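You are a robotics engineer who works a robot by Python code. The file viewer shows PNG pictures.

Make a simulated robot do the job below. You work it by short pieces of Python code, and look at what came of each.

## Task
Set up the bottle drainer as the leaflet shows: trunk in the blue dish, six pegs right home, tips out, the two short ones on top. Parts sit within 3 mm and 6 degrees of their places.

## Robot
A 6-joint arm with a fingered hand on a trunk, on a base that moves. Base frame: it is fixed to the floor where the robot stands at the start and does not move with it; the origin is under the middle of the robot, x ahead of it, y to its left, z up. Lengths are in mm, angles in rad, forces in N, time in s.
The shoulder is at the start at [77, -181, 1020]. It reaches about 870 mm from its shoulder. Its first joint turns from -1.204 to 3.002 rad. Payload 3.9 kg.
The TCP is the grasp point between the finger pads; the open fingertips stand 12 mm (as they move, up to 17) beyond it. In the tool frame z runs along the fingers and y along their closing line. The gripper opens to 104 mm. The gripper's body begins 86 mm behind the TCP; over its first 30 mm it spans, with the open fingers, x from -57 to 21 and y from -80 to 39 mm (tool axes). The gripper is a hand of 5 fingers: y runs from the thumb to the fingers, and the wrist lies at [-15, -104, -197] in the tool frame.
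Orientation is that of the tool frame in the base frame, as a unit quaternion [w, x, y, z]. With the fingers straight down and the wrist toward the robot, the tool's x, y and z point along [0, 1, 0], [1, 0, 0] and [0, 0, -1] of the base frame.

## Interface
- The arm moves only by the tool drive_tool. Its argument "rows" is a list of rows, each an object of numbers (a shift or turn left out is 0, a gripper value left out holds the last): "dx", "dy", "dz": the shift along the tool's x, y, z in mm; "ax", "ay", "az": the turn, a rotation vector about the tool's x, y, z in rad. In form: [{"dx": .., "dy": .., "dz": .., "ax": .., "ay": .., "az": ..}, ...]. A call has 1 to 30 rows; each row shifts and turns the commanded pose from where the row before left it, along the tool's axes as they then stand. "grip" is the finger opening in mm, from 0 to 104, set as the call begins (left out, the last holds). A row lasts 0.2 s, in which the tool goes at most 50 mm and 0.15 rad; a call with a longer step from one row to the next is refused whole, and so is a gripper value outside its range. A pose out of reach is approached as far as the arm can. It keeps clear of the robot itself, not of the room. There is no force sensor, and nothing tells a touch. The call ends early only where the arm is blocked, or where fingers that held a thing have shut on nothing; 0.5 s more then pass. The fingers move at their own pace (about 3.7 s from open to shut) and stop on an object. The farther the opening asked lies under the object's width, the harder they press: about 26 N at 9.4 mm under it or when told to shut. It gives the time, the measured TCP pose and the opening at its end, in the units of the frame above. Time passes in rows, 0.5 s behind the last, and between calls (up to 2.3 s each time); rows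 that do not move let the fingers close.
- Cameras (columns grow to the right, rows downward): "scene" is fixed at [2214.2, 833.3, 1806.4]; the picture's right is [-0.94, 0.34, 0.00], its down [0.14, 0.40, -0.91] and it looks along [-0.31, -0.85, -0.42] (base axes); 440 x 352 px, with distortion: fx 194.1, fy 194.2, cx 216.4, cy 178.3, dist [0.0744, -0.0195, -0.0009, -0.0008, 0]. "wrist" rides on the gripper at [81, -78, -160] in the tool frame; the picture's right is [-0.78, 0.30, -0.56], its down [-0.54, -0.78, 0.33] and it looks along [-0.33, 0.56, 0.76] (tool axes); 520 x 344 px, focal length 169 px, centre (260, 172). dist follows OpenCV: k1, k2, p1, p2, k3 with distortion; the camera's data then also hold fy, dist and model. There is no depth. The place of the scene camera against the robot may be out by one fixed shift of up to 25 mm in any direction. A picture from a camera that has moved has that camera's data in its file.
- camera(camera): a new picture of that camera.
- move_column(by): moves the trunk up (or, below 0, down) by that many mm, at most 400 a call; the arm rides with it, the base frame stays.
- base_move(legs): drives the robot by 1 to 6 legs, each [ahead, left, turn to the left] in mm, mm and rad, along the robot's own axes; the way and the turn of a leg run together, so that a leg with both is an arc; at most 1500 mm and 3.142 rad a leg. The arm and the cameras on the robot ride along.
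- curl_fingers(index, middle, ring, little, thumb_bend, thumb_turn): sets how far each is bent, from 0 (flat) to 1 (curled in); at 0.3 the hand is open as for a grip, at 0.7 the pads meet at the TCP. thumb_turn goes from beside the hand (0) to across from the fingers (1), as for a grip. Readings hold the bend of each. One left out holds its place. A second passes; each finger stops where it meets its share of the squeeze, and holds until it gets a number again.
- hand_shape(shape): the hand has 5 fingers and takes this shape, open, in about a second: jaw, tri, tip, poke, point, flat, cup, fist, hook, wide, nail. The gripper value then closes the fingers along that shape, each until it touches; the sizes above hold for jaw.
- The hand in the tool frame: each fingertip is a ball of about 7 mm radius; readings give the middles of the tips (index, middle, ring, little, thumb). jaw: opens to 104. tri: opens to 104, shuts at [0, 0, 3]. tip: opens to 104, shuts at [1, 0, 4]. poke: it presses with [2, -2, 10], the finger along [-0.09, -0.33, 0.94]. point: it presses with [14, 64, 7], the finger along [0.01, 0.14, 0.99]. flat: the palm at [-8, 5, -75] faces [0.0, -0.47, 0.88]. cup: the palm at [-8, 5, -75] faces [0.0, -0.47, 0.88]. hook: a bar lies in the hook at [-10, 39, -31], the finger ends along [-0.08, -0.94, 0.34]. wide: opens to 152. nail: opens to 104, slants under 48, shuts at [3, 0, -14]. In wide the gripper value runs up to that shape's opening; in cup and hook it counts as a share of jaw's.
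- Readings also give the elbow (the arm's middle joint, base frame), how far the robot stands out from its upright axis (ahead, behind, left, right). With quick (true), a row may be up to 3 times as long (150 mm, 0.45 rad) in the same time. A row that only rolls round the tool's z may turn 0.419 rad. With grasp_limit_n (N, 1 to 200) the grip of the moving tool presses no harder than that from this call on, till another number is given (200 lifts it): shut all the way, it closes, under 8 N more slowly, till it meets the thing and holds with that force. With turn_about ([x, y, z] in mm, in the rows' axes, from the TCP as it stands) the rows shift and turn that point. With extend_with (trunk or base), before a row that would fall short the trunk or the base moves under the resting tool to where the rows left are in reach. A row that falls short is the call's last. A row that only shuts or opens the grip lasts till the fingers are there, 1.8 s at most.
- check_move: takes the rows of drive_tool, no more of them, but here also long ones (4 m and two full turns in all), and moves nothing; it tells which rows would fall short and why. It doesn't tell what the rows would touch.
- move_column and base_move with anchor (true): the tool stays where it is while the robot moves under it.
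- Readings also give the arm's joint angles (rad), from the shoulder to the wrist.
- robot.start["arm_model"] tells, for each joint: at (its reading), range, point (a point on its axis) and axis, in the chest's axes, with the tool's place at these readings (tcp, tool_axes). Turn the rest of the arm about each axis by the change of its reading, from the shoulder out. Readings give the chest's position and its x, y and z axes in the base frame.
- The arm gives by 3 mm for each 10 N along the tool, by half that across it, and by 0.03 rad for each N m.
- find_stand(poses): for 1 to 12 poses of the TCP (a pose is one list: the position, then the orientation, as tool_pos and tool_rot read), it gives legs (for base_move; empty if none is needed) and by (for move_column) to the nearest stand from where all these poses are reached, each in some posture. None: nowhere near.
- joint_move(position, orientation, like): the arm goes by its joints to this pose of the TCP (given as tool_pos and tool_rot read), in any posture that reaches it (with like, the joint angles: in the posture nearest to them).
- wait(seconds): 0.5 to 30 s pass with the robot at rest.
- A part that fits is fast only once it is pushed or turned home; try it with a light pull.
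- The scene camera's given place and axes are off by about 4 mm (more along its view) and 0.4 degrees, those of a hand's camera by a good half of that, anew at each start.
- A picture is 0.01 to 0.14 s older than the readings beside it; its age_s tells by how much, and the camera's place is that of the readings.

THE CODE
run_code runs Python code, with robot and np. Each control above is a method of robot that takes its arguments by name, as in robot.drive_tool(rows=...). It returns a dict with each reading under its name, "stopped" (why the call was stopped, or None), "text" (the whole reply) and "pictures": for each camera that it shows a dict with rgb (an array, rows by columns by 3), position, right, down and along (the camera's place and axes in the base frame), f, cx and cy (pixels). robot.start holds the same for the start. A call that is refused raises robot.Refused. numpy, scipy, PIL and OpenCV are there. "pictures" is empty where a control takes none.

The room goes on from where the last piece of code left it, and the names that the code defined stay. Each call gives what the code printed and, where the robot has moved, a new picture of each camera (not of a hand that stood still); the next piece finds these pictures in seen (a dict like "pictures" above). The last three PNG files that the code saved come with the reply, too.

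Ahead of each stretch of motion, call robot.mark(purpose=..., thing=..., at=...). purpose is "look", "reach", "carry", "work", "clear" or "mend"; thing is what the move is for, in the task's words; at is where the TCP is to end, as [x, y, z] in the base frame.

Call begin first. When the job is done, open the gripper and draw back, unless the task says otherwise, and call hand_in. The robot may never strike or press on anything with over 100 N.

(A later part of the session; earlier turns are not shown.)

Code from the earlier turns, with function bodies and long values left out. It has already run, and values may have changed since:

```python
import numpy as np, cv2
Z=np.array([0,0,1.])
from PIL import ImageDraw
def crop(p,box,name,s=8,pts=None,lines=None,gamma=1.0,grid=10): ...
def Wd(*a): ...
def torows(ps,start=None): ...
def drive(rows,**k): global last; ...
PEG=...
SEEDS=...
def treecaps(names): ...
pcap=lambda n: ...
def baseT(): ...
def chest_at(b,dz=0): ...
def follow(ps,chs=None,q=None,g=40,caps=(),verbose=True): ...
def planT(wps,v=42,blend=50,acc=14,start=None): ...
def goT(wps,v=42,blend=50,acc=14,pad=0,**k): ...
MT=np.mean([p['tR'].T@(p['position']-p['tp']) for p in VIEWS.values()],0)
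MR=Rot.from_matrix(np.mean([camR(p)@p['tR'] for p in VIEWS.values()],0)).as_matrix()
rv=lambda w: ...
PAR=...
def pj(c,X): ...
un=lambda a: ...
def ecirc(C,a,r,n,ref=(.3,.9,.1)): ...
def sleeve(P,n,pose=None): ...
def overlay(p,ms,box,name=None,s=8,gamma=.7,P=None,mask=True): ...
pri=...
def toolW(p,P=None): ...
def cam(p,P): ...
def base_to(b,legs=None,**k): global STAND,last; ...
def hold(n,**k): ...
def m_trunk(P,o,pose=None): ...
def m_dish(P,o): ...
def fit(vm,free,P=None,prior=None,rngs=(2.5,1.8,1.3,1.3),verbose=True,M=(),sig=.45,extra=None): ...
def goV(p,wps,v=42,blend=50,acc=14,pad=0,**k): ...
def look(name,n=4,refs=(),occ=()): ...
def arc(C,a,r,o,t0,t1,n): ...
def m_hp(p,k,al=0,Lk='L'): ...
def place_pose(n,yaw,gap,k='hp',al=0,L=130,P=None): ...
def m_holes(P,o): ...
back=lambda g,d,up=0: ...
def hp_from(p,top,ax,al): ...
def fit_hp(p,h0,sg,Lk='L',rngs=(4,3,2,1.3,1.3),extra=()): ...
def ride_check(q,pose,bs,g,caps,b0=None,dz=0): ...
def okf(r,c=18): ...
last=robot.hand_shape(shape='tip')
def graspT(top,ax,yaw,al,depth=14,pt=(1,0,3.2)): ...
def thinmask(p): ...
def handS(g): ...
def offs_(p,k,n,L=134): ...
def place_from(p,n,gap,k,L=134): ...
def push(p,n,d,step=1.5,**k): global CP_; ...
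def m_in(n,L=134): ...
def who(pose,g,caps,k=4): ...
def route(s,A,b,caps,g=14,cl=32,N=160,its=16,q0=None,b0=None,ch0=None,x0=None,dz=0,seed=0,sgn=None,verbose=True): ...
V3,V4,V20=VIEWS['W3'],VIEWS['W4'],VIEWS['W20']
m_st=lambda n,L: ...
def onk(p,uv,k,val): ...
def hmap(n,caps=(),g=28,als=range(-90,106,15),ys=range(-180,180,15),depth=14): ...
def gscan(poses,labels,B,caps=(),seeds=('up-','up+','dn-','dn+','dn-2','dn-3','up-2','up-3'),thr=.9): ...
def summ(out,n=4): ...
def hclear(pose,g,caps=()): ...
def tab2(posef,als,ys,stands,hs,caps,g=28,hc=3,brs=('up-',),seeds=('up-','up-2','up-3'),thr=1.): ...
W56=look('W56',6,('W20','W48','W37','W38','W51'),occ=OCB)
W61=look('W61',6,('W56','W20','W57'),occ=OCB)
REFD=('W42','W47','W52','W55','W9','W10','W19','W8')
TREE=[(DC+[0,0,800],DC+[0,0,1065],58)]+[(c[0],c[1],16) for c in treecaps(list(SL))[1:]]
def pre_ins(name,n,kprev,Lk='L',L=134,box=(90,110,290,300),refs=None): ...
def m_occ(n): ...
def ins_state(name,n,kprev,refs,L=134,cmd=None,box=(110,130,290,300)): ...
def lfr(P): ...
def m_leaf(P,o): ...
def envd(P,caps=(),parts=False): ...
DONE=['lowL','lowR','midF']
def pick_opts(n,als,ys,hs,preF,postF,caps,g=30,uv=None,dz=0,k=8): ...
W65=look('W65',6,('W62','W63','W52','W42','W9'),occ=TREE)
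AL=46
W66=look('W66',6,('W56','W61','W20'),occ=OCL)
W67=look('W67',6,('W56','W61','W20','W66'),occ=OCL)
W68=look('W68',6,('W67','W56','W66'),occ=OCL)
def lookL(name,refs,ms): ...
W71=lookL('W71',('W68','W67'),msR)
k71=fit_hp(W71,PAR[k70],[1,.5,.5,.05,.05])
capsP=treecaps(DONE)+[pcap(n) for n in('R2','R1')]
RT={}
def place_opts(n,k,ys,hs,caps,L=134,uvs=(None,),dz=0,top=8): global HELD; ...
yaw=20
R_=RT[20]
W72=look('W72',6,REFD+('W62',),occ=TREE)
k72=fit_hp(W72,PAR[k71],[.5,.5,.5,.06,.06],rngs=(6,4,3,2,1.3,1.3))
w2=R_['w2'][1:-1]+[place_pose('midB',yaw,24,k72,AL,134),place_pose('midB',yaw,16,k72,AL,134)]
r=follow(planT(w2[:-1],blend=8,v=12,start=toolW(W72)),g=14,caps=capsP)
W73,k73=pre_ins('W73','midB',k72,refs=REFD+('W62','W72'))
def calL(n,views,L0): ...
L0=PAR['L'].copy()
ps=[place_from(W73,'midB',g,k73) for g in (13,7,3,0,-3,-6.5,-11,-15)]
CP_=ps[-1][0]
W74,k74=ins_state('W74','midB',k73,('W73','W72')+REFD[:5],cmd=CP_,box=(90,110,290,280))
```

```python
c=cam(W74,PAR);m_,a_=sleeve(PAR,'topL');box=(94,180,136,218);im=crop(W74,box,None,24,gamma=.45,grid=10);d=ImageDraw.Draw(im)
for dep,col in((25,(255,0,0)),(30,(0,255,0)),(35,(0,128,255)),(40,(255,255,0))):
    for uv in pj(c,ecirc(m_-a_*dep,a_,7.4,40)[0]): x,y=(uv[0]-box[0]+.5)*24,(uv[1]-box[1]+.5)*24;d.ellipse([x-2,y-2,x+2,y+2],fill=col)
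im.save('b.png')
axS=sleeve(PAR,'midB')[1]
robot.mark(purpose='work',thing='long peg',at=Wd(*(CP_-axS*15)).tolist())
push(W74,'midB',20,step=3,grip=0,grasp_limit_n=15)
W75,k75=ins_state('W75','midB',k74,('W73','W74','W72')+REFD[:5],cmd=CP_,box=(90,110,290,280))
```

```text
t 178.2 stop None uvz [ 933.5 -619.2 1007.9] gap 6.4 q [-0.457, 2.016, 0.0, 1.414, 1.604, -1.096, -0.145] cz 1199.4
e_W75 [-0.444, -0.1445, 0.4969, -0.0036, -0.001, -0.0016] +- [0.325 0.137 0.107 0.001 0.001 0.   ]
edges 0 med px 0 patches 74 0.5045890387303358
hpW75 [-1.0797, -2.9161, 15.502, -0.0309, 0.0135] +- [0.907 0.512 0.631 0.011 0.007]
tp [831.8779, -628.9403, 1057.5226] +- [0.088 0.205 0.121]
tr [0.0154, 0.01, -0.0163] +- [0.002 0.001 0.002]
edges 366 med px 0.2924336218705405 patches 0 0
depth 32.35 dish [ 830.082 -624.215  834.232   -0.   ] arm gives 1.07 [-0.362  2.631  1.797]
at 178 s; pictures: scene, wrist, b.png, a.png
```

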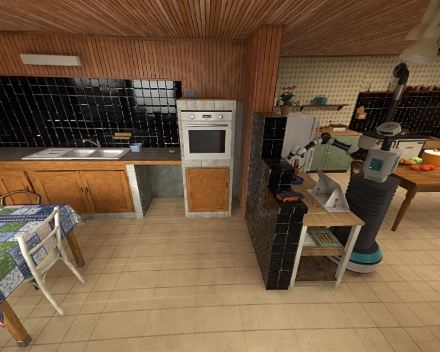

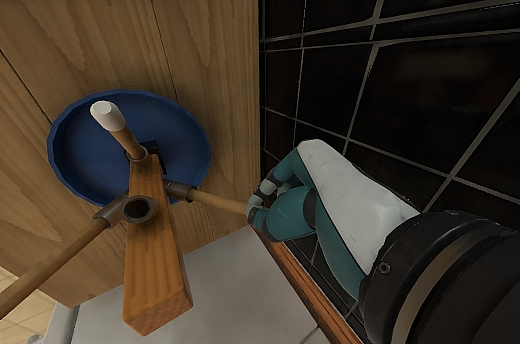

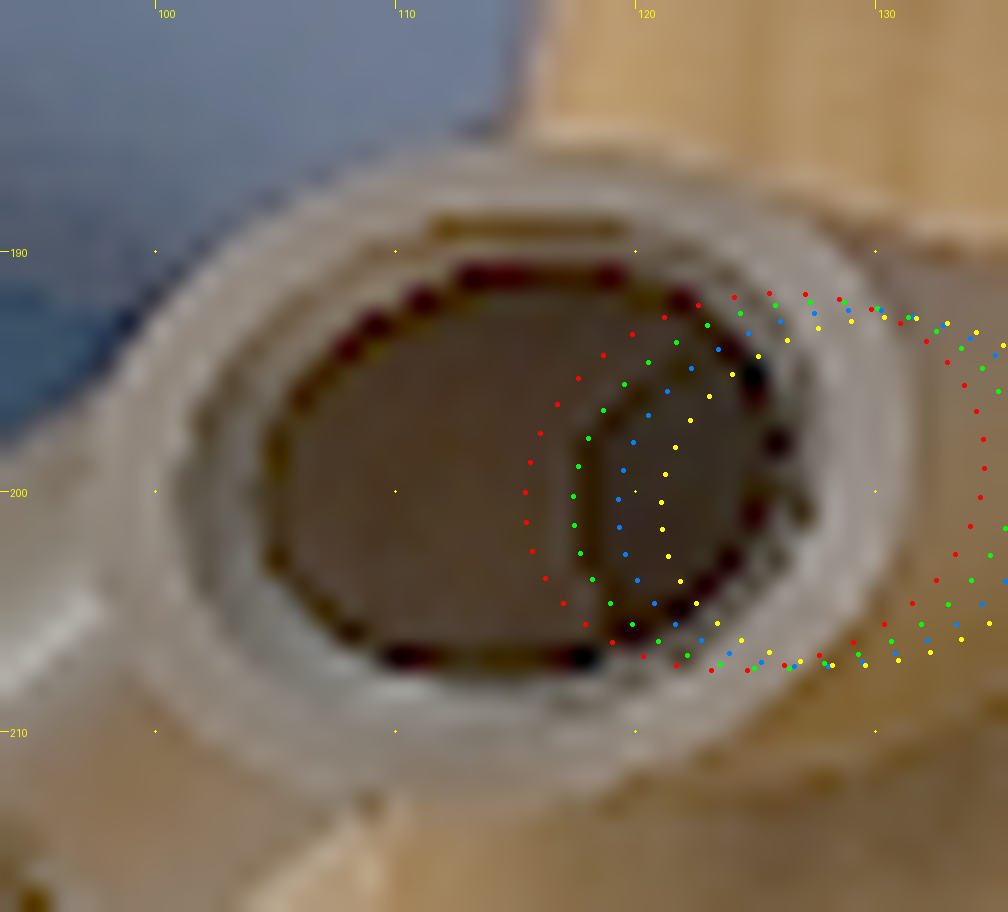

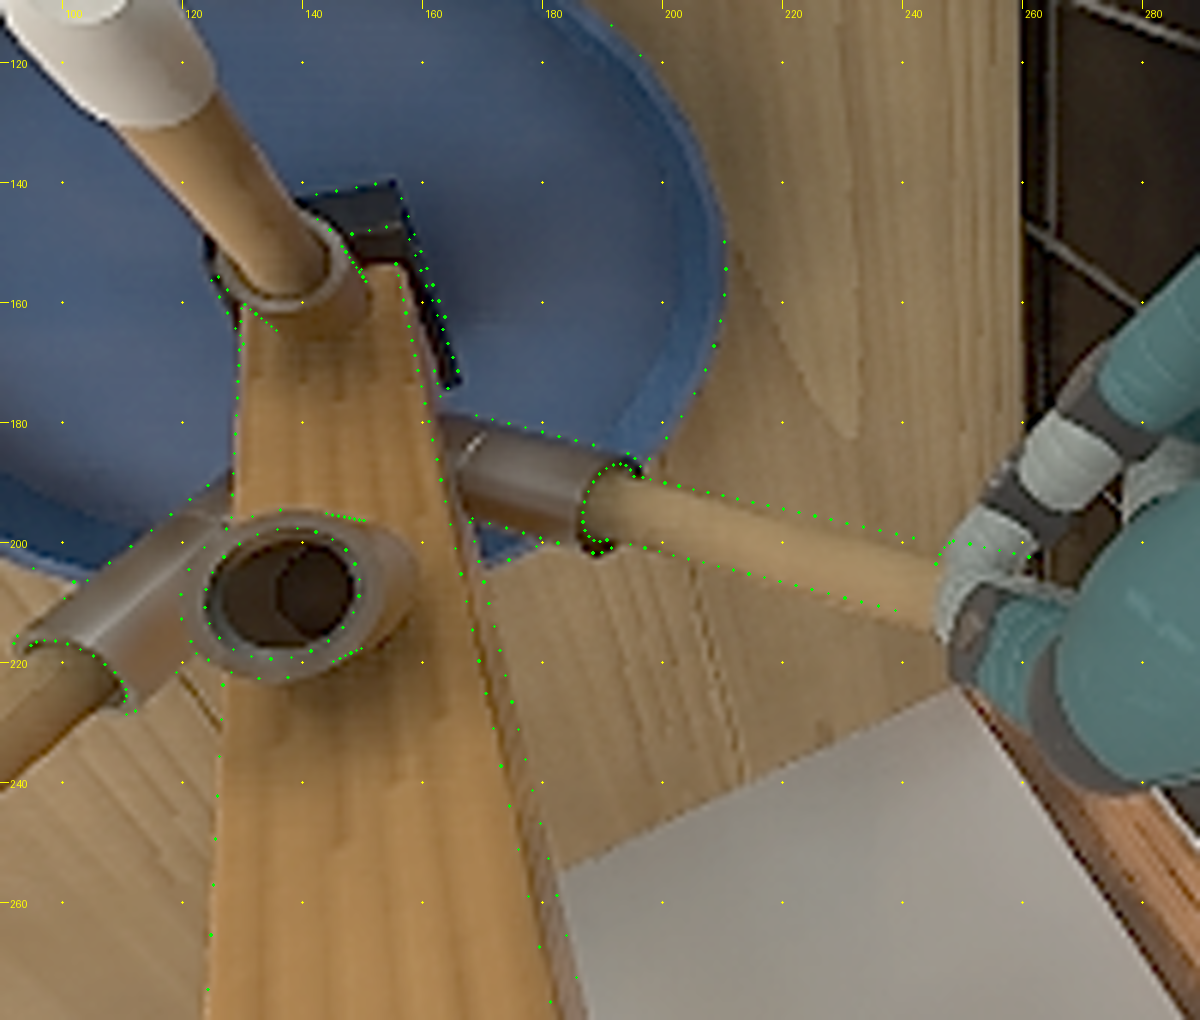

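```python
print(last['fingertips'])
p0=toolW(W75);out1=(p0[0]+axS*24-p0[1][:,2]*22,p0[1])
robot.mark(purpose='clear',thing='long peg',at=Wd(*out1[0]).tolist())
hold(1,grip=32,grasp_limit_n=8)
W76=look('W76',6,('W73','W74','W72','W52','W42','W9'),occ=TREE);PAR['tp']=np.array([830.3,-625.6,1057.2]);PAR['tr']=np.zeros(3)
def chk_in(p,n,L=134,box=(90,110,290,280),d0=29.5):
    thinmask(p);PAR['in'+n]=np.array([d0,0,-.03]);pri['in'+n]=[6,.05,.02];ms=[m_in(n,L),m_trunk,m_dish]+[m_occ(d) for d in DONE if d!=n];pri['tp']=[3,3,.3];pri['tr']=.01;pri['dp']=[5,5,.01,.03]
    fit([(p,ms)],['in'+n,'tp','tr','dp'],rngs=(5,4,3,2,1.3,1.3));overlay(p,ms,box,'a.png',6,.6)
chk_in(W76,'midB')
```

```text
[[1.6, 0.6, 2.9], [-9.0, -2.3, -58.8], [-24.7, -3.5, -66.3], [-37.7, -5.5, -69.7], [-0.2, -8.9, 0.9]]
t 179.4 stop None uvz [ 934.  -621.4 1006.7] gap 34.5 q [-0.459, 2.012, 0.0, 1.414, 1.602, -1.096, -0.147] cz 1199.4
e_W76 [-1.286, -0.3545, 0.0946, 0.0015, 0.0009, 0.0007] +- [0.333 0.125 0.108 0.001 0.001 0.001]
edges 0 med px 0 patches 72 0.5457186229645461
inmidB [28.31, -0.0209, -0.0374] +- [0.744 0.016 0.016]
tp [829.9208, -625.6324, 1057.1629] +- [0.091 0.191 0.12 ]
tr [-0.001, 0.0004, -0.0127] +- [0.002 0.001 0.002]
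dp [830.2367, -624.692, 834.2323, 0.0064] +- [0.133 0.175 0.01  0.012]
edges 375 med px 0.2865608204471349 patches 0 0
at 179 s; pictures: scene, wrist, a.png
```

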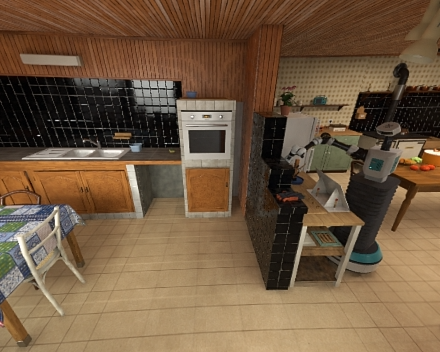

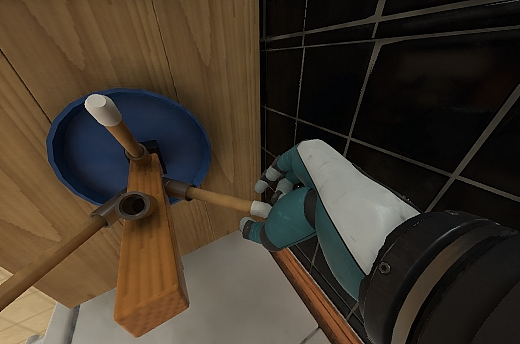

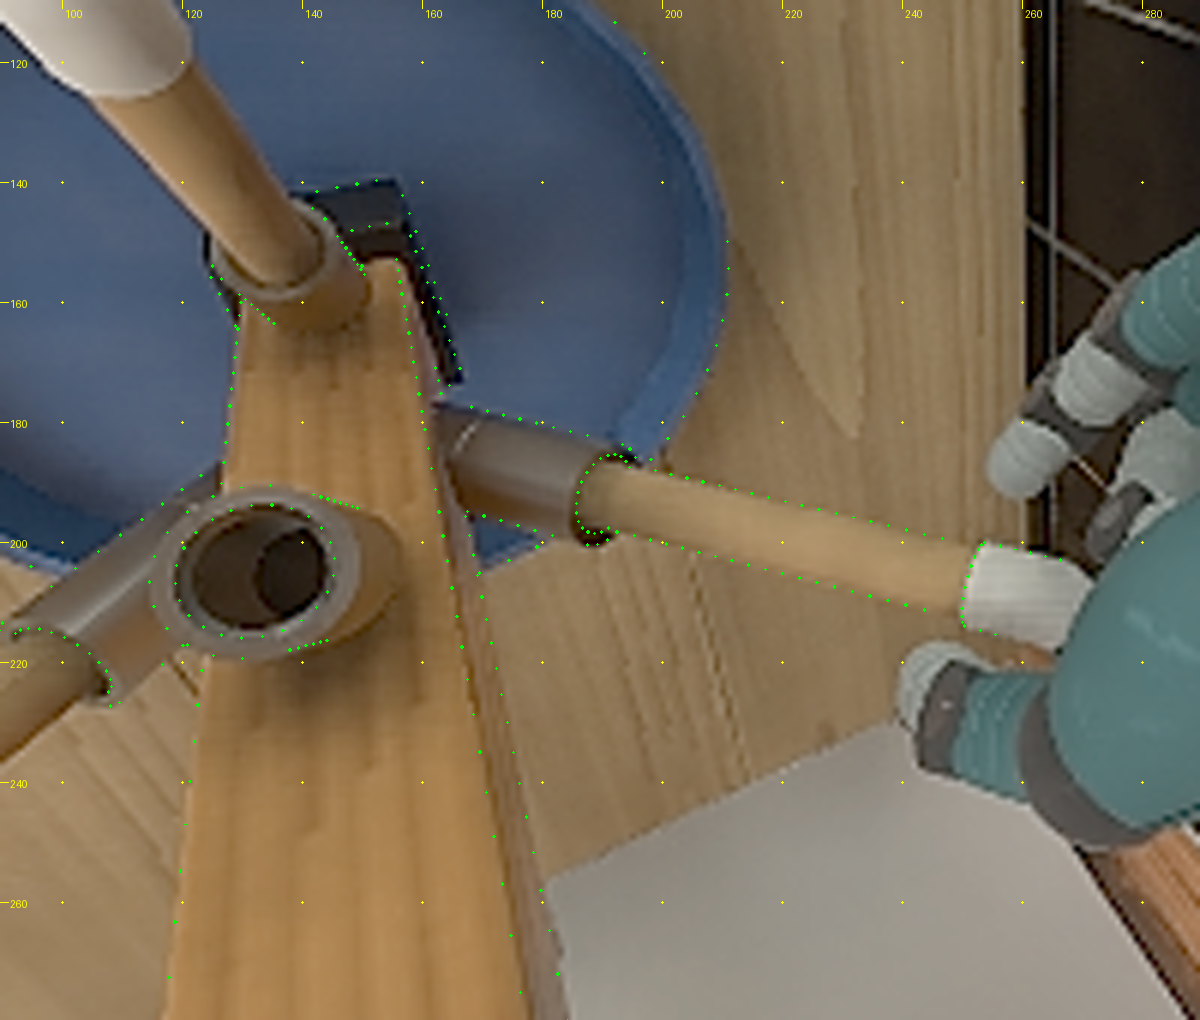

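```python
DONE=['lowL','lowR','midF','midB']
def m_inn(n):
    L=134 if n[0]!='t' else 95;return m_in(n,L)
def chk_all(views,names,extra_free=(),s_=(.02,.01)):
    for n in names:
        if 'in'+n not in PAR: PAR['in'+n]=np.array([29.,0,-.035])
        pri['in'+n]=(np.array([29.,0,-.035]),[6,s_[0],s_[1]])
    ms=[m_inn(n) for n in names]+[m_trunk,m_dish];pri['tp']=[3,3,1];pri['tr']=.02
    for v in views: thinmask(v)
    fit([(v,ms) for v in views],['in'+n for n in names]+['tp','tr']+['e_'+v['name'] for v in views]+list(extra_free),M=sum([v['M'] for v in views],[]),rngs=(4,3,2,1.3,1.3),verbose=['in'+n for n in names]+['tp','tr']+list(extra_free));return ms
ms=chk_all([W72,W73,W65],['lowL','lowR','midF'])
ms=chk_all([W76],DONE);overlay(W76,ms,(0,80,290,344),'a.png',5,.6)
```

```text
inlowL [28.3799, 0.0003, -0.0285] +- [0.176 0.001 0.001]
inlowR [28.6454, 0.001, -0.0276] +- [0.156 0.002 0.004]
inmidF [28.6752, 0.0062, -0.0294] +- [0.309 0.003 0.003]
tp [830.4773, -624.7156, 1058.2644] +- [0.177 0.16  0.155]
tr [-0.0008, 0.0019, -0.0038] +- [0.001 0.001 0.001]
edges 1619 med px 0.18875730484342204 patches 190 0.5761113588429012
inlowL [26.8217, -0.0136, -0.0305] +- [0.992 0.002 0.005]
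inlowR [26.4332, 0.0026, -0.035] +- [0.662 0.003 0.01 ]
inmidF [29.0, -0.0013, -0.0356] +- [6.    0.007 0.009]
inmidB [28.0522, -0.0119, -0.0349] +- [0.444 0.009 0.009]
tp [829.8181, -625.6428, 1057.0947] +- [0.335 0.262 0.207]
tr [-0.002, 0.0008, -0.018] +- [0.002 0.001 0.002]
edges 519 med px 0.18216261448786744 patches 72 0.5483850946277006
at 179 s; pictures: a.png
```

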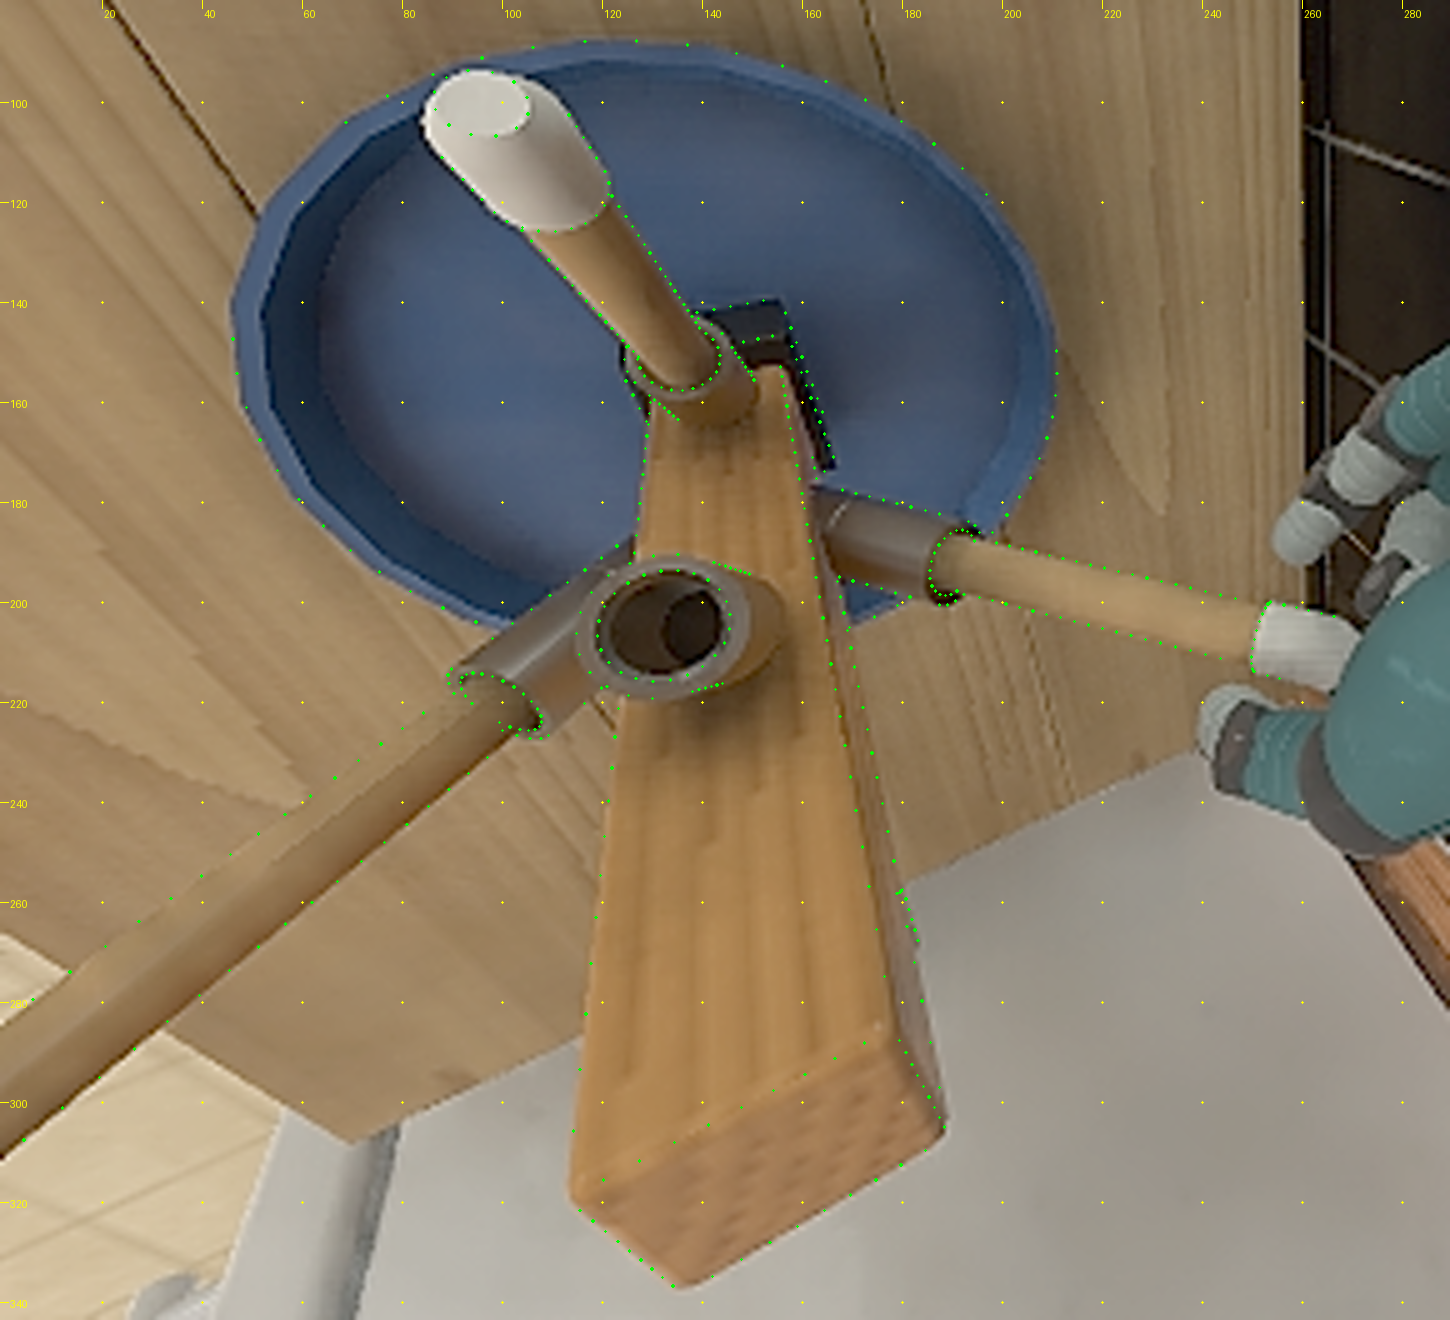

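```python
HELD=None
for n in('R2','R1'): PEG[n]=tuple(PAR['s'+n])
def draw_hand(p,g,box,name,s=4):
    im=crop(p,box,None,s,gamma=.6,grid=20);d=ImageDraw.Draw(im);c=(MT+PAR['mt'],rv(PAR['mr'])@MR)
    for S in handS(g)[:-2]:
        dd=S[:3]-c[0];D=np.linalg.norm(dd);r=S[3];X,_=ecirc(c[0]+dd*(1-r*r/D/D),un(dd),r*np.sqrt(1-r*r/D/D),40);uv=(pj(c,X)-box[:2]+.5)*s;d.line([tuple(x) for x in uv]+[tuple(uv[0])],fill=(0,255,0))
    im.save(name)
draw_hand(W66,34,(220,120,520,344),'a.png',5);print(W66['rd']['fingertips'])
for g in(22,26):
  for dep in(14,):
    print('g',g,'depth',dep);hmap('R1',(),g,range(60,86,5),range(-50,-9,5),dep)
for y,al in((-30,70),(-30,75),(-25,75),(-35,75),(-35,70)): print(y,al,end=' ');who(graspT(PAR['sR1'],Z*1.,y,al),24,[])
hmap('R1',(),24,range(-95,-54,10),range(145,181,5))
```

```text
[[-0.7, 24.0, 4.0], [-9.2, -4.2, -46.9], [-25.1, -6.8, -55.0], [-36.5, -7.3, -61.9], [-0.2, -23.1, 2.7]]
g 22 depth 14
R1     -50  -45  -40  -35  -30  -25  -20  -15  -10
   60    .    .    .    .    .    .    .    .    .
   65    .    .    .    .    0    1    1    .    .
   70    .    .    .    .    0    1    3    .    .
   75    .    .    .    .    0    1    3    3    .
   80    .    .    .    .    0    1    3    4    1
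   85    .    .    .    .    .    .    .    .    .
g 26 depth 14
R1     -50  -45  -40  -35  -30  -25  -20  -15  -10
   60    .    .    .    .    .    .    .    .    .
   65    .    .    .    .    .    1    0    .    .
   70    .    .    .    .    .    1    2    .    .
   75    .    .    .    .    .    1    2    3    .
   80    .    .    .    .    .    1    2    4    0
   85    .    .    .    .    .    .    .    .    .
-30 70 [(0, 'g1', [1.0, 19.0, 3.0]), (14, 'leaf', [-42.0, -6.0, -42.0]), (43, 'table', [83.0, -81.0, -164.0]), (73, 'foot', [1.0, 19.0, 3.0])]
-30 75 [(0, 'g1', [1.0, 19.0, 3.0]), (17, 'leaf', [-42.0, -6.0, -42.0]), (27, 'table', [83.0, -81.0, -164.0]), (73, 'foot', [1.0, 19.0, 3.0])]
-25 75 [(2, 'g1', [1.0, 19.0, 3.0]), (14, 'leaf', [0.0, -35.0, -42.0]), (27, 'table', [83.0, -81.0, -164.0]), (73, 'foot', [1.0, 19.0, 3.0])]
-35 75 [(-1, 'g1', [1.0, 19.0, 3.0]), (20, 'leaf', [-42.0, -6.0, -42.0]), (27, 'table', [83.0, -81.0, -164.0]), (73, 'foot', [1.0, 19.0, 3.0])]
-35 70 [(-1, 'g1', [1.0, 19.0, 3.0]), (16, 'leaf', [-42.0, -6.0, -42.0]), (43, 'table', [83.0, -81.0, -164.0]), (73, 'foot', [1.0, 19.0, 3.0])]
R1     145  150  155  160  165  170  175  180
  -95    .    .    0    2    4    5    7    7
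  -85    .    .    1    2    4    5    6    0
  -75    .    .    1    2    4    5    .    .
  -65    .    .    1    2    3    .    .    .
  -55    .    0    1    0    .    .    .    .
at 179 s; pictures: a.png
```

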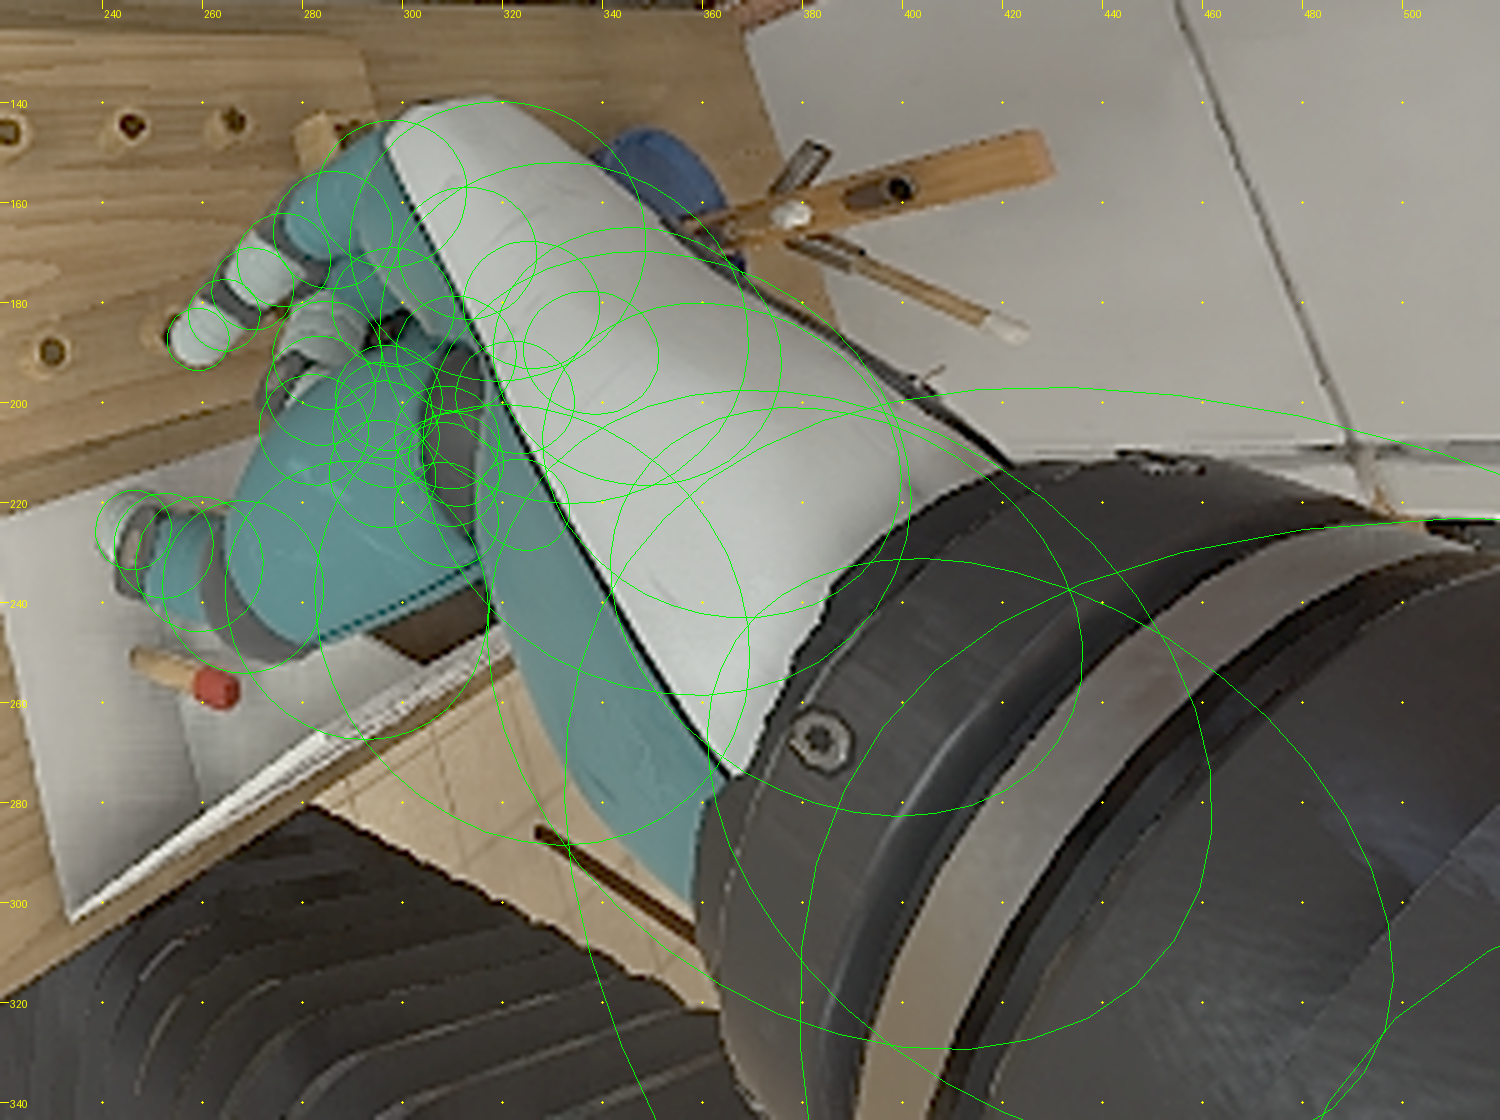

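```python
caps=[pcap(n) for n in('R2','R1')]+treecaps(DONE)
for uv in(None,(252,-170)):
    print('R2',uv);_=pick_opts('R2',(30,35,40),range(-125,-84,5),range(38,70,1),lambda G:back(G,40),lambda G:(G[0]+[35,0,30],G[1]),caps[1:],uv=uv,k=5)
SEEDS['up-4b']=SEEDS['up-4'];SEEDS['up-4']=[-.6,2.1,0,1.5,1.5,-1.5,1.5]
for uv in(None,(252,-170),(252,-100)):
  for dz in(0,-70):
    print('R1',uv,dz);res=pick_opts('R1',(70,75),(-21,),range(60,115,1),lambda G:(G[0]+[20,50,8],G[1]),lambda G:(G[0]+[45,75,20],G[1]),[],g=24,uv=uv,dz=dz,k=0)
    for x in sorted(res,key=lambda x:-x[0])[:2]: print(np.round(x[:8],2),x[8].round(2))
SEEDS['up-4']=SEEDS['up-4b']
```

```text
R2 None
[   2.11   40.   -105.     57.     19.58   52.85    0.26    0.25] [-0.9   2.25  0.    1.66  2.55 -1.42  2.46]
[   2.23   40.   -110.     57.     16.77   60.25    0.27    0.22] [-0.88  2.2   0.    1.64  2.57 -1.43  2.51]
[   2.09   40.   -105.     58.     19.58   52.36    0.29    0.22] [-0.86  2.19  0.    1.68  2.51 -1.43  2.5 ]
[   2.01   40.   -110.     56.     16.77   60.66    0.24    0.25] [-0.91  2.26  0.    1.62  2.61 -1.42  2.47]
[   1.93   40.   -110.     58.     16.77   56.26    0.31    0.19] [-0.84  2.15  0.    1.66  2.53 -1.45  2.54]
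R2 (252, -170)
[   2.3    40.   -110.     51.     16.77   60.      0.28    0.23] [-0.87  2.2   0.    1.67  2.49 -1.44  2.47]
[   2.09   40.   -105.     51.     19.58   52.34    0.27    0.25] [-0.89  2.24  0.    1.69  2.45 -1.42  2.43]
[   2.09   40.   -105.     52.     19.58   52.15    0.3     0.23] [-0.85  2.18  0.    1.71  2.41 -1.44  2.47]
[   2.06   40.   -110.     50.     16.77   60.26    0.25    0.25] [-0.9   2.25  0.    1.65  2.53 -1.42  2.44]
[   2.01   40.   -110.     52.     16.77   59.65    0.32    0.2 ] [-0.83  2.14  0.    1.68  2.44 -1.46  2.51]
R1 None 0
[  0.5   70.   -21.   104.     2.73  63.27   0.06   0.12] [-0.93  1.89  0.    1.93  1.91 -1.76  2.1 ]
[  0.31  70.   -21.   103.     2.73  75.11   0.04   0.16] [-0.98  1.98  0.    1.92  1.96 -1.69  2.08]
R1 None -70
[  1.61  70.   -21.    94.     2.73  56.91   0.19   0.21] [-0.72  2.13  0.    2.04  2.03 -1.81  2.08]
[  1.51  70.   -21.    93.     2.73  66.49   0.18   0.23] [-0.75  2.21  0.    2.03  2.07 -1.76  2.05]
R1 (252, -170) 0
[  0.68  70.   -21.    96.     2.73  80.39   0.08   0.17] [-1.01  2.05  0.    2.06  1.91 -1.63  2.16]
[  0.52  70.   -21.    95.     2.73  88.63   0.06   0.2 ] [-1.04  2.12  0.    2.05  1.95 -1.58  2.14]
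R1 (252, -170) -70
[  1.66  70.   -21.    88.     2.73  54.3    0.2    0.18] [-0.7   2.14  0.    2.2   1.98 -1.79  2.17]
[  1.62  75.   -21.    89.     2.73  62.91   0.19   0.2 ] [-0.78  2.18  0.    2.15  2.02 -1.78  2.09]
R1 (252, -100) 0
[  0.63  75.   -21.    94.     2.73  45.7    0.1    0.06] [-0.96  1.77  0.    2.17  1.73 -1.85  2.23]
[  0.54  70.   -21.    87.     2.73  92.36   0.06   0.2 ] [-1.07  2.18  0.    2.18  1.86 -1.54  2.22]
R1 (252, -100) -70
[  1.42  70.   -21.    81.     2.73  47.53   0.17   0.14] [-0.7   2.11  0.    2.34  1.88 -1.81  2.24]
[  1.36  75.   -21.    82.     2.73  59.74   0.16   0.17] [-0.78  2.17  0.    2.29  1.93 -1.78  2.17]
at 179 s; pictures: none, as the robot has not moved
```

```python
_=pick_opts('R2',(36,),(-108,-105,-102),range(50,62,1),lambda G:back(G,40),lambda G:(G[0]+[35,0,30],G[1]),caps[1:],k=5)
p0=toolW(W76);axS=sleeve(PAR,'midB')[1];out1=(p0[0]+axS*20-p0[1][:,2]*28,p0[1]);who(out1,34,caps)
q1=follow(planT([out1],start=p0,v=8),g=34,caps=treecaps(DONE[:3]))['q']
AL=36;yaw=-106;G=graspT(PAR['sR2'],Z*1.,yaw,AL);A=back(G,42);who(G,34,caps[1:]);who(A,34,caps)
R_=route(out1,A,np.r_[baseT()[:2],55],caps,g=34,q0=q1,x0=[0,0,150],cl=38,its=26,N=200)
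follow(planT([G,(G[0]+[0,0,12],G[1]),(G[0]+[35,0,30],G[1])],start=A,v=10,blend=1),chest_at(R_['b']),R_['q'],g=34,caps=caps[1:]);
```

```text
[   1.81   36.   -108.     55.     17.73   45.36    0.26    0.26] [-0.89  2.3   0.    1.69  2.57 -1.36  2.54]
[   1.8    36.   -108.     54.     17.73   45.97    0.22    0.29] [-0.92  2.35  0.    1.67  2.61 -1.35  2.51]
[   1.79   36.   -108.     56.     17.73   44.74    0.29    0.24] [-0.86  2.25  0.    1.7   2.53 -1.37  2.57]
[   1.77   36.   -108.     57.     17.73   44.13    0.33    0.21] [-0.82  2.19  0.    1.72  2.48 -1.39  2.6 ]
[   1.74   36.   -108.     58.     17.73   43.54    0.33    0.17] [-0.78  2.13  0.    1.74  2.43 -1.42  2.64]
[(22, 'c6', [-0.0, -24.0, 3.0]), (42, 'wall', [-36.0, 16.0, -84.0]), (75, 'c2', [-0.0, -24.0, 3.0]), (104, 'c7', [-0.0, -24.0, 3.0])]
{'err': 0.0, 'marg': 0.387, 'sig': 0.203, 'arm': 78.327, 'hand': 41.615, 'dq': 0.058} q [-0.57  2.18  0.    1.28  1.84 -1.05 -0.25]
[(18, 'g2', [5.0, 31.0, -32.0]), (33, 'leaf', [-45.0, 26.0, -70.0]), (73, 'foot', [1.0, 24.0, 3.0]), (76, 'table', [1.0, 24.0, 3.0])]
[(27, 'c0', [-0.0, -24.0, 3.0]), (28, 'g2', [1.0, 24.0, 3.0]), (36, 'leaf', [-45.0, 26.0, -70.0]), (100, 'hold', [-0.0, -24.0, 3.0])]
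cost 975 pen 0.0 ride at [ 865. -537. 1011.]
{'err': 0.0, 'marg': 0.219, 'sig': 0.216, 'arm': 78.641, 'hand': 22.212, 'dq': 0.155} q [-0.71  2.35  0.    1.48  1.84 -1.39  0.92]
11 rows
{'err': 0.0, 'marg': 0.156, 'sig': 0.271, 'arm': 59.627, 'hand': 27.199, 'dq': 0.119} q [-0.79  2.25  0.    1.65  2.5  -1.49  2.52]
17 rows
{'err': 0.0, 'marg': 0.254, 'sig': 0.273, 'arm': 42.005, 'hand': 18.634, 'dq': 0.035} q [-0.86  2.31  0.    1.57  2.56 -1.49  2.46]
at 179 s; pictures: none, as the robot has not moved
```

```python
assert R_['pen']<3
r=follow(planT(R_['w1'],blend=0,start=out1,v=12),q=q1,g=34,caps=caps);assert okf(r,18)
rc=ride_check(r['q'],R_['w1'][-1],[baseT()+(R_['b']-baseT())*t for t in np.linspace(0,1.08,50)],34,caps);print('ride',rc);assert rc>25
goV(W76,[out1]+R_['w1'][1:],blend=10,v=40,acc=11)
robot.mark(purpose='reach',thing='short peg',at=Wd(*G[0]).tolist())
W77=look('W77',6,('W73','W72','W52','W42','W9','W62'),occ=TREE)
base_to(R_['b'])
r=follow(planT(R_['w2'][1:],blend=8,v=12),g=34,caps=caps);assert okf(r,20)
goT(R_['w2'][1:],blend=8,v=38,acc=8)
msR=[m_st(n,0) for n in('R2','R1')]+[m_leaf,m_holes]
W78=lookL('W78',('W68','W67','W56'),msR);print(hp_from(W78,PAR['sR2'],Z*1.,AL))
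overlay(W78,msR,(60,60,400,344),'a.png',4,.7);crop(W77,(0,0,520,344),'b.png',2,gamma=.7,grid=50)
```

```text
{'err': 0.0, 'marg': 0.219, 'sig': 0.216, 'arm': 78.66, 'hand': 22.263, 'dq': 0.056} q [-0.71  2.35  0.    1.48  1.84 -1.39  0.92]
ride 41.00762116908061
t 182.8 stop None uvz [ 865.8 -535.5 1011.1] gap 34.7 q [-0.7, 2.349, 0.0, 1.496, 1.843, -1.396, 0.929] cz 1199.4
e_W77 [-2.5277, -0.1498, 0.897, 0.0021, -0.0013, -0.0013] +- [0.098 0.157 0.066 0.    0.    0.   ]
edges 0 med px 0 patches 78 0.8405199567903063
t 184.5 stop None uvz [ 932.5 -282.2 1010.7] gap 34.7 q [-0.696, 2.347, 0.0, 1.497, 1.841, -1.396, 0.929] cz 1198.1
base [ 247.  -235.6   55.2]
{'err': 0.0, 'marg': 0.161, 'sig': 0.268, 'arm': 59.962, 'hand': 27.199, 'dq': 0.039} q [-0.78  2.25  0.    1.65  2.5  -1.5   2.53]
t 188.7 stop None uvz [ 762.7 -269.6  902.9] gap 34.7 q [-0.778, 2.243, 0.0, 1.663, 2.487, -1.497, 2.536] cz 1198.1
e_W78 [-1.543, -0.669, 1.2592, -0.001, 0.0004, -0.001] +- [0.467 0.725 0.785 0.002 0.002 0.002]
edges 0 med px 0 patches 2 0.18817013746701078
e_W78 [-1.8473, -0.7863, 1.0839, -0.0006, -0.0003, 0.0011] +- [0.094 0.097 0.129 0.001 0.001 0.001]
edges 248 med px 0.07731684312304249 patches 2 0.6225841385451576
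[-23.007   0.244 -20.549   0.003  -0.001]
at 189 s; pictures: scene, wrist, a.png, b.png
```

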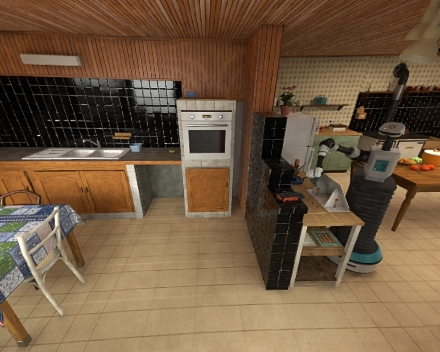

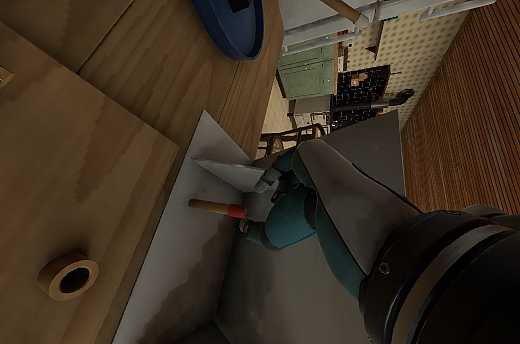

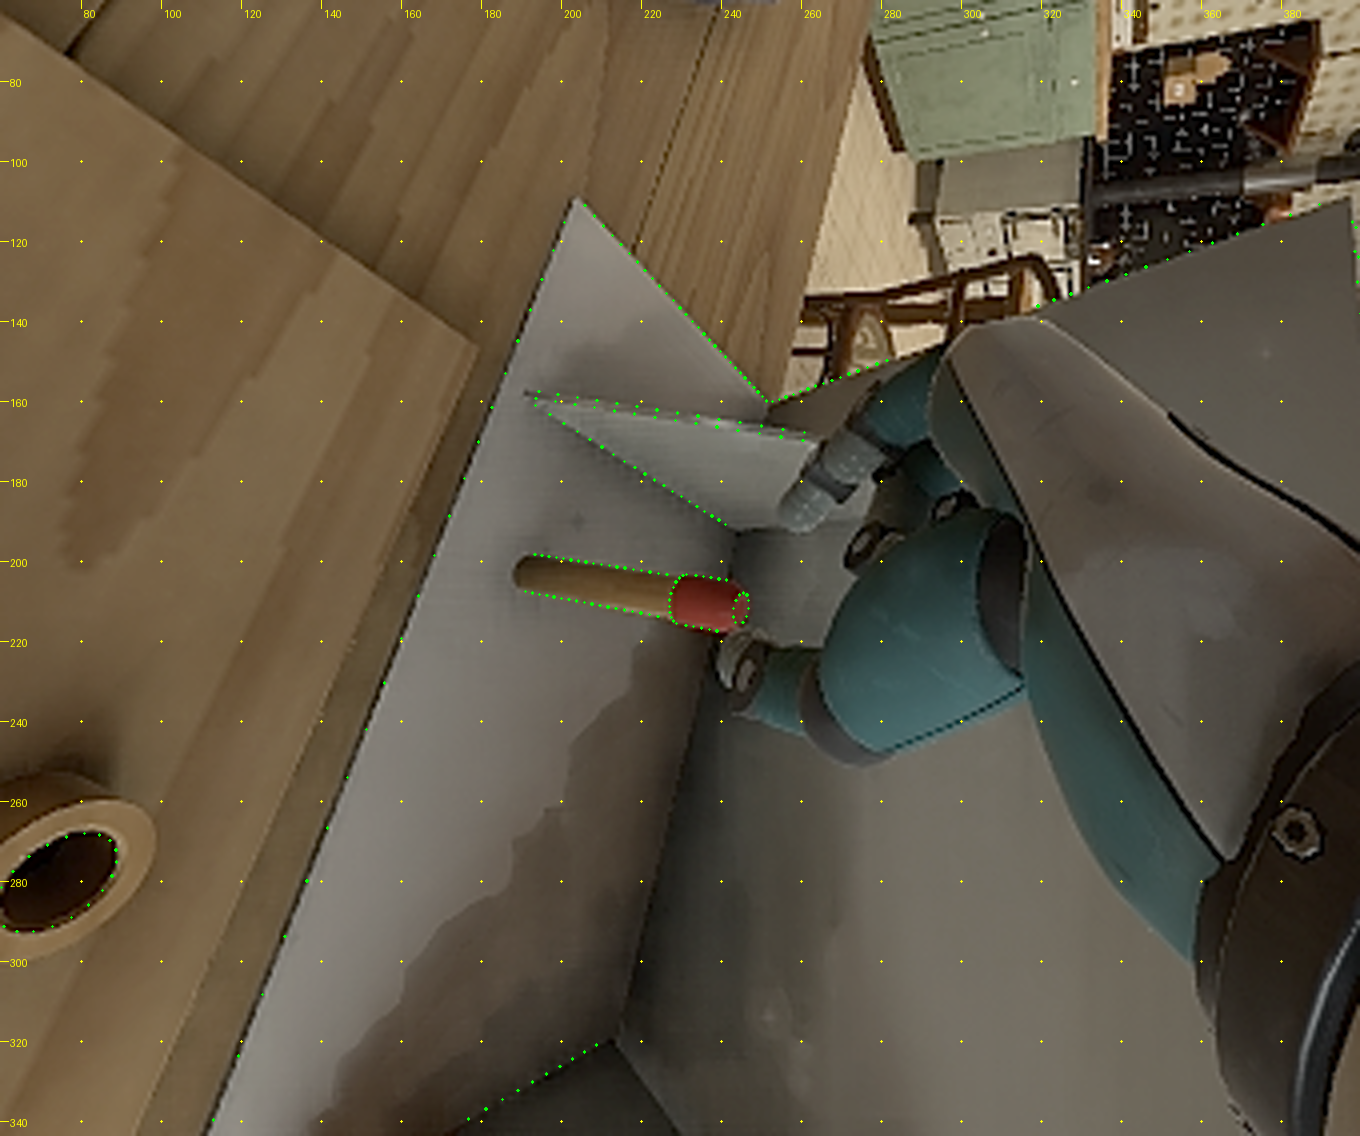

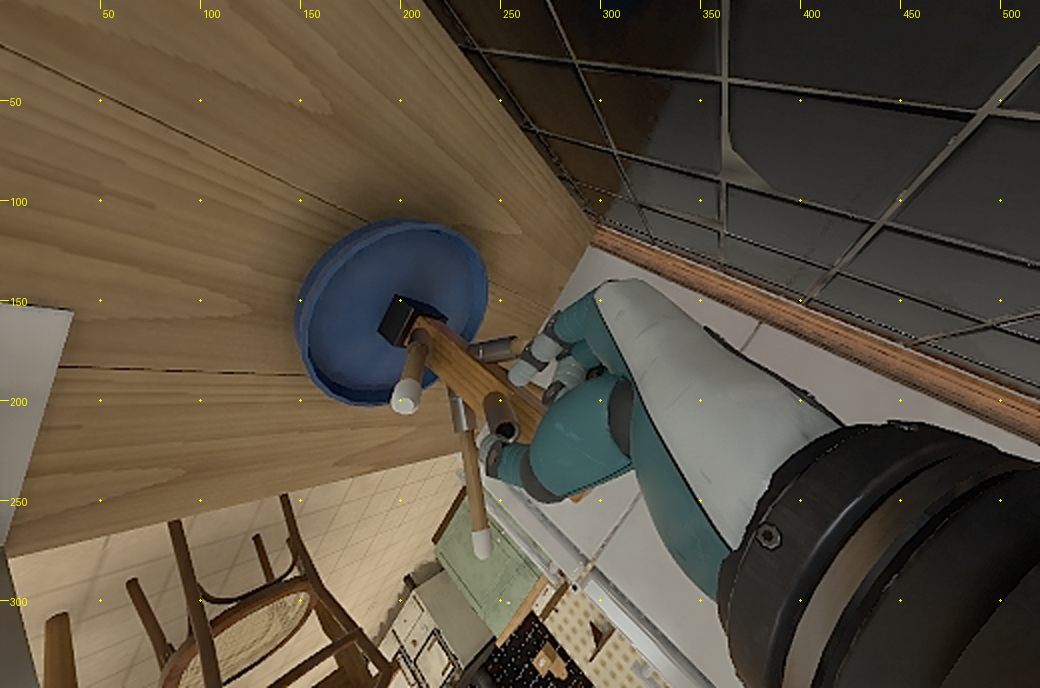

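```python
ptG=lambda x,al,y=0:(x*np.cos(np.radians(al)),y,3.5-x*np.sin(np.radians(al)))
G=graspT(PAR['sR2'],Z*1.,yaw,AL,14,ptG(1.6,AL))
goV(W78,[G],v=14,acc=5)
W79=lookL('W79',('W78','W68','W67'),msR);h_=hp_from(W79,PAR['sR2'],Z*1.,AL);print(h_)
k79=fit_hp(W79,h_,[.7,.7,.7,.003,.003],Lk='Lr');h_=PAR[k79]
ms1=[m_st('R1',0),m_leaf,m_holes]
if abs(h_[0]-1.6)<1.2 and abs(h_[1])<2 and abs(h_[2]-14)<2.5:
    hold(1,grip=0,grasp_limit_n=8)
    W80=lookL('W80',('W79','W78'),ms1);k80=fit_hp(W80,h_,[2,3,.3,.03,.03],Lk='Lr')
    overlay(W80,[m_hp(W80,k80,AL,'Lr')],(150,120,330,260),'a.png',6,.6);print(last['fingertips'])
else: overlay(W79,msR,(150,120,330,260),'a.png',6,.6)
```

```text
t 190.3 stop None uvz [ 737.5 -264.5  867.8] gap 34.7 q [-0.871, 2.293, 0.0, 1.716, 2.531, -1.356, 2.548] cz 1198.1
e_W79 [-0.684, -0.7445, 2.0371, -0.0017, 0.0011, 0.0008] +- [0.311 0.512 0.537 0.002 0.002 0.002]
edges 0 med px 0 patches 5 0.6788048977263641
e_W79 [-0.9918, -0.1433, 1.9734, -0.0003, -0.0005, 0.0001] +- [0.067 0.071 0.108 0.001 0.001 0.001]
edges 243 med px 0.17059557488231786 patches 5 0.844530046247038
[ 1.977 -0.818 13.692 -0.006  0.001]
hpW79 [1.5943, -0.5275, 13.2509, -0.0067, 0.0017] +- [0.438 0.242 0.332 0.003 0.002]
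edges 77 med px 0.17737681906939345 patches 0 0
t 192.2 stop None uvz [ 737.5 -264.6  867.8] gap 14.6 q [-0.871, 2.292, 0.0, 1.716, 2.531, -1.356, 2.548] cz 1198.1
e_W80 [-0.9907, -0.4103, 1.6406, -0.0012, 0.0008, 0.0002] +- [0.211 0.388 0.496 0.002 0.002 0.001]
edges 0 med px 0 patches 10 0.6744370543151688
e_W80 [-1.0797, -0.1855, 1.6919, -0.0014, -0.0002, 0.0008] +- [0.066 0.092 0.115 0.001 0.001 0.001]
edges 178 med px 0.07916375119900808 patches 10 0.6686542187494193
hpW80 [1.058, 0.588, 13.2664, 0.0006, -0.0267] +- [0.568 0.35  0.276 0.007 0.005]
edges 65 med px 0.1371231104148849 patches 0 0
[[1.9, 12.9, 2.9], [-7.5, -4.0, -53.4], [-24.6, -6.2, -62.1], [-35.8, -7.9, -65.9], [-0.1, -13.7, 3.7]]
at 192 s; pictures: scene, wrist, a.png
```

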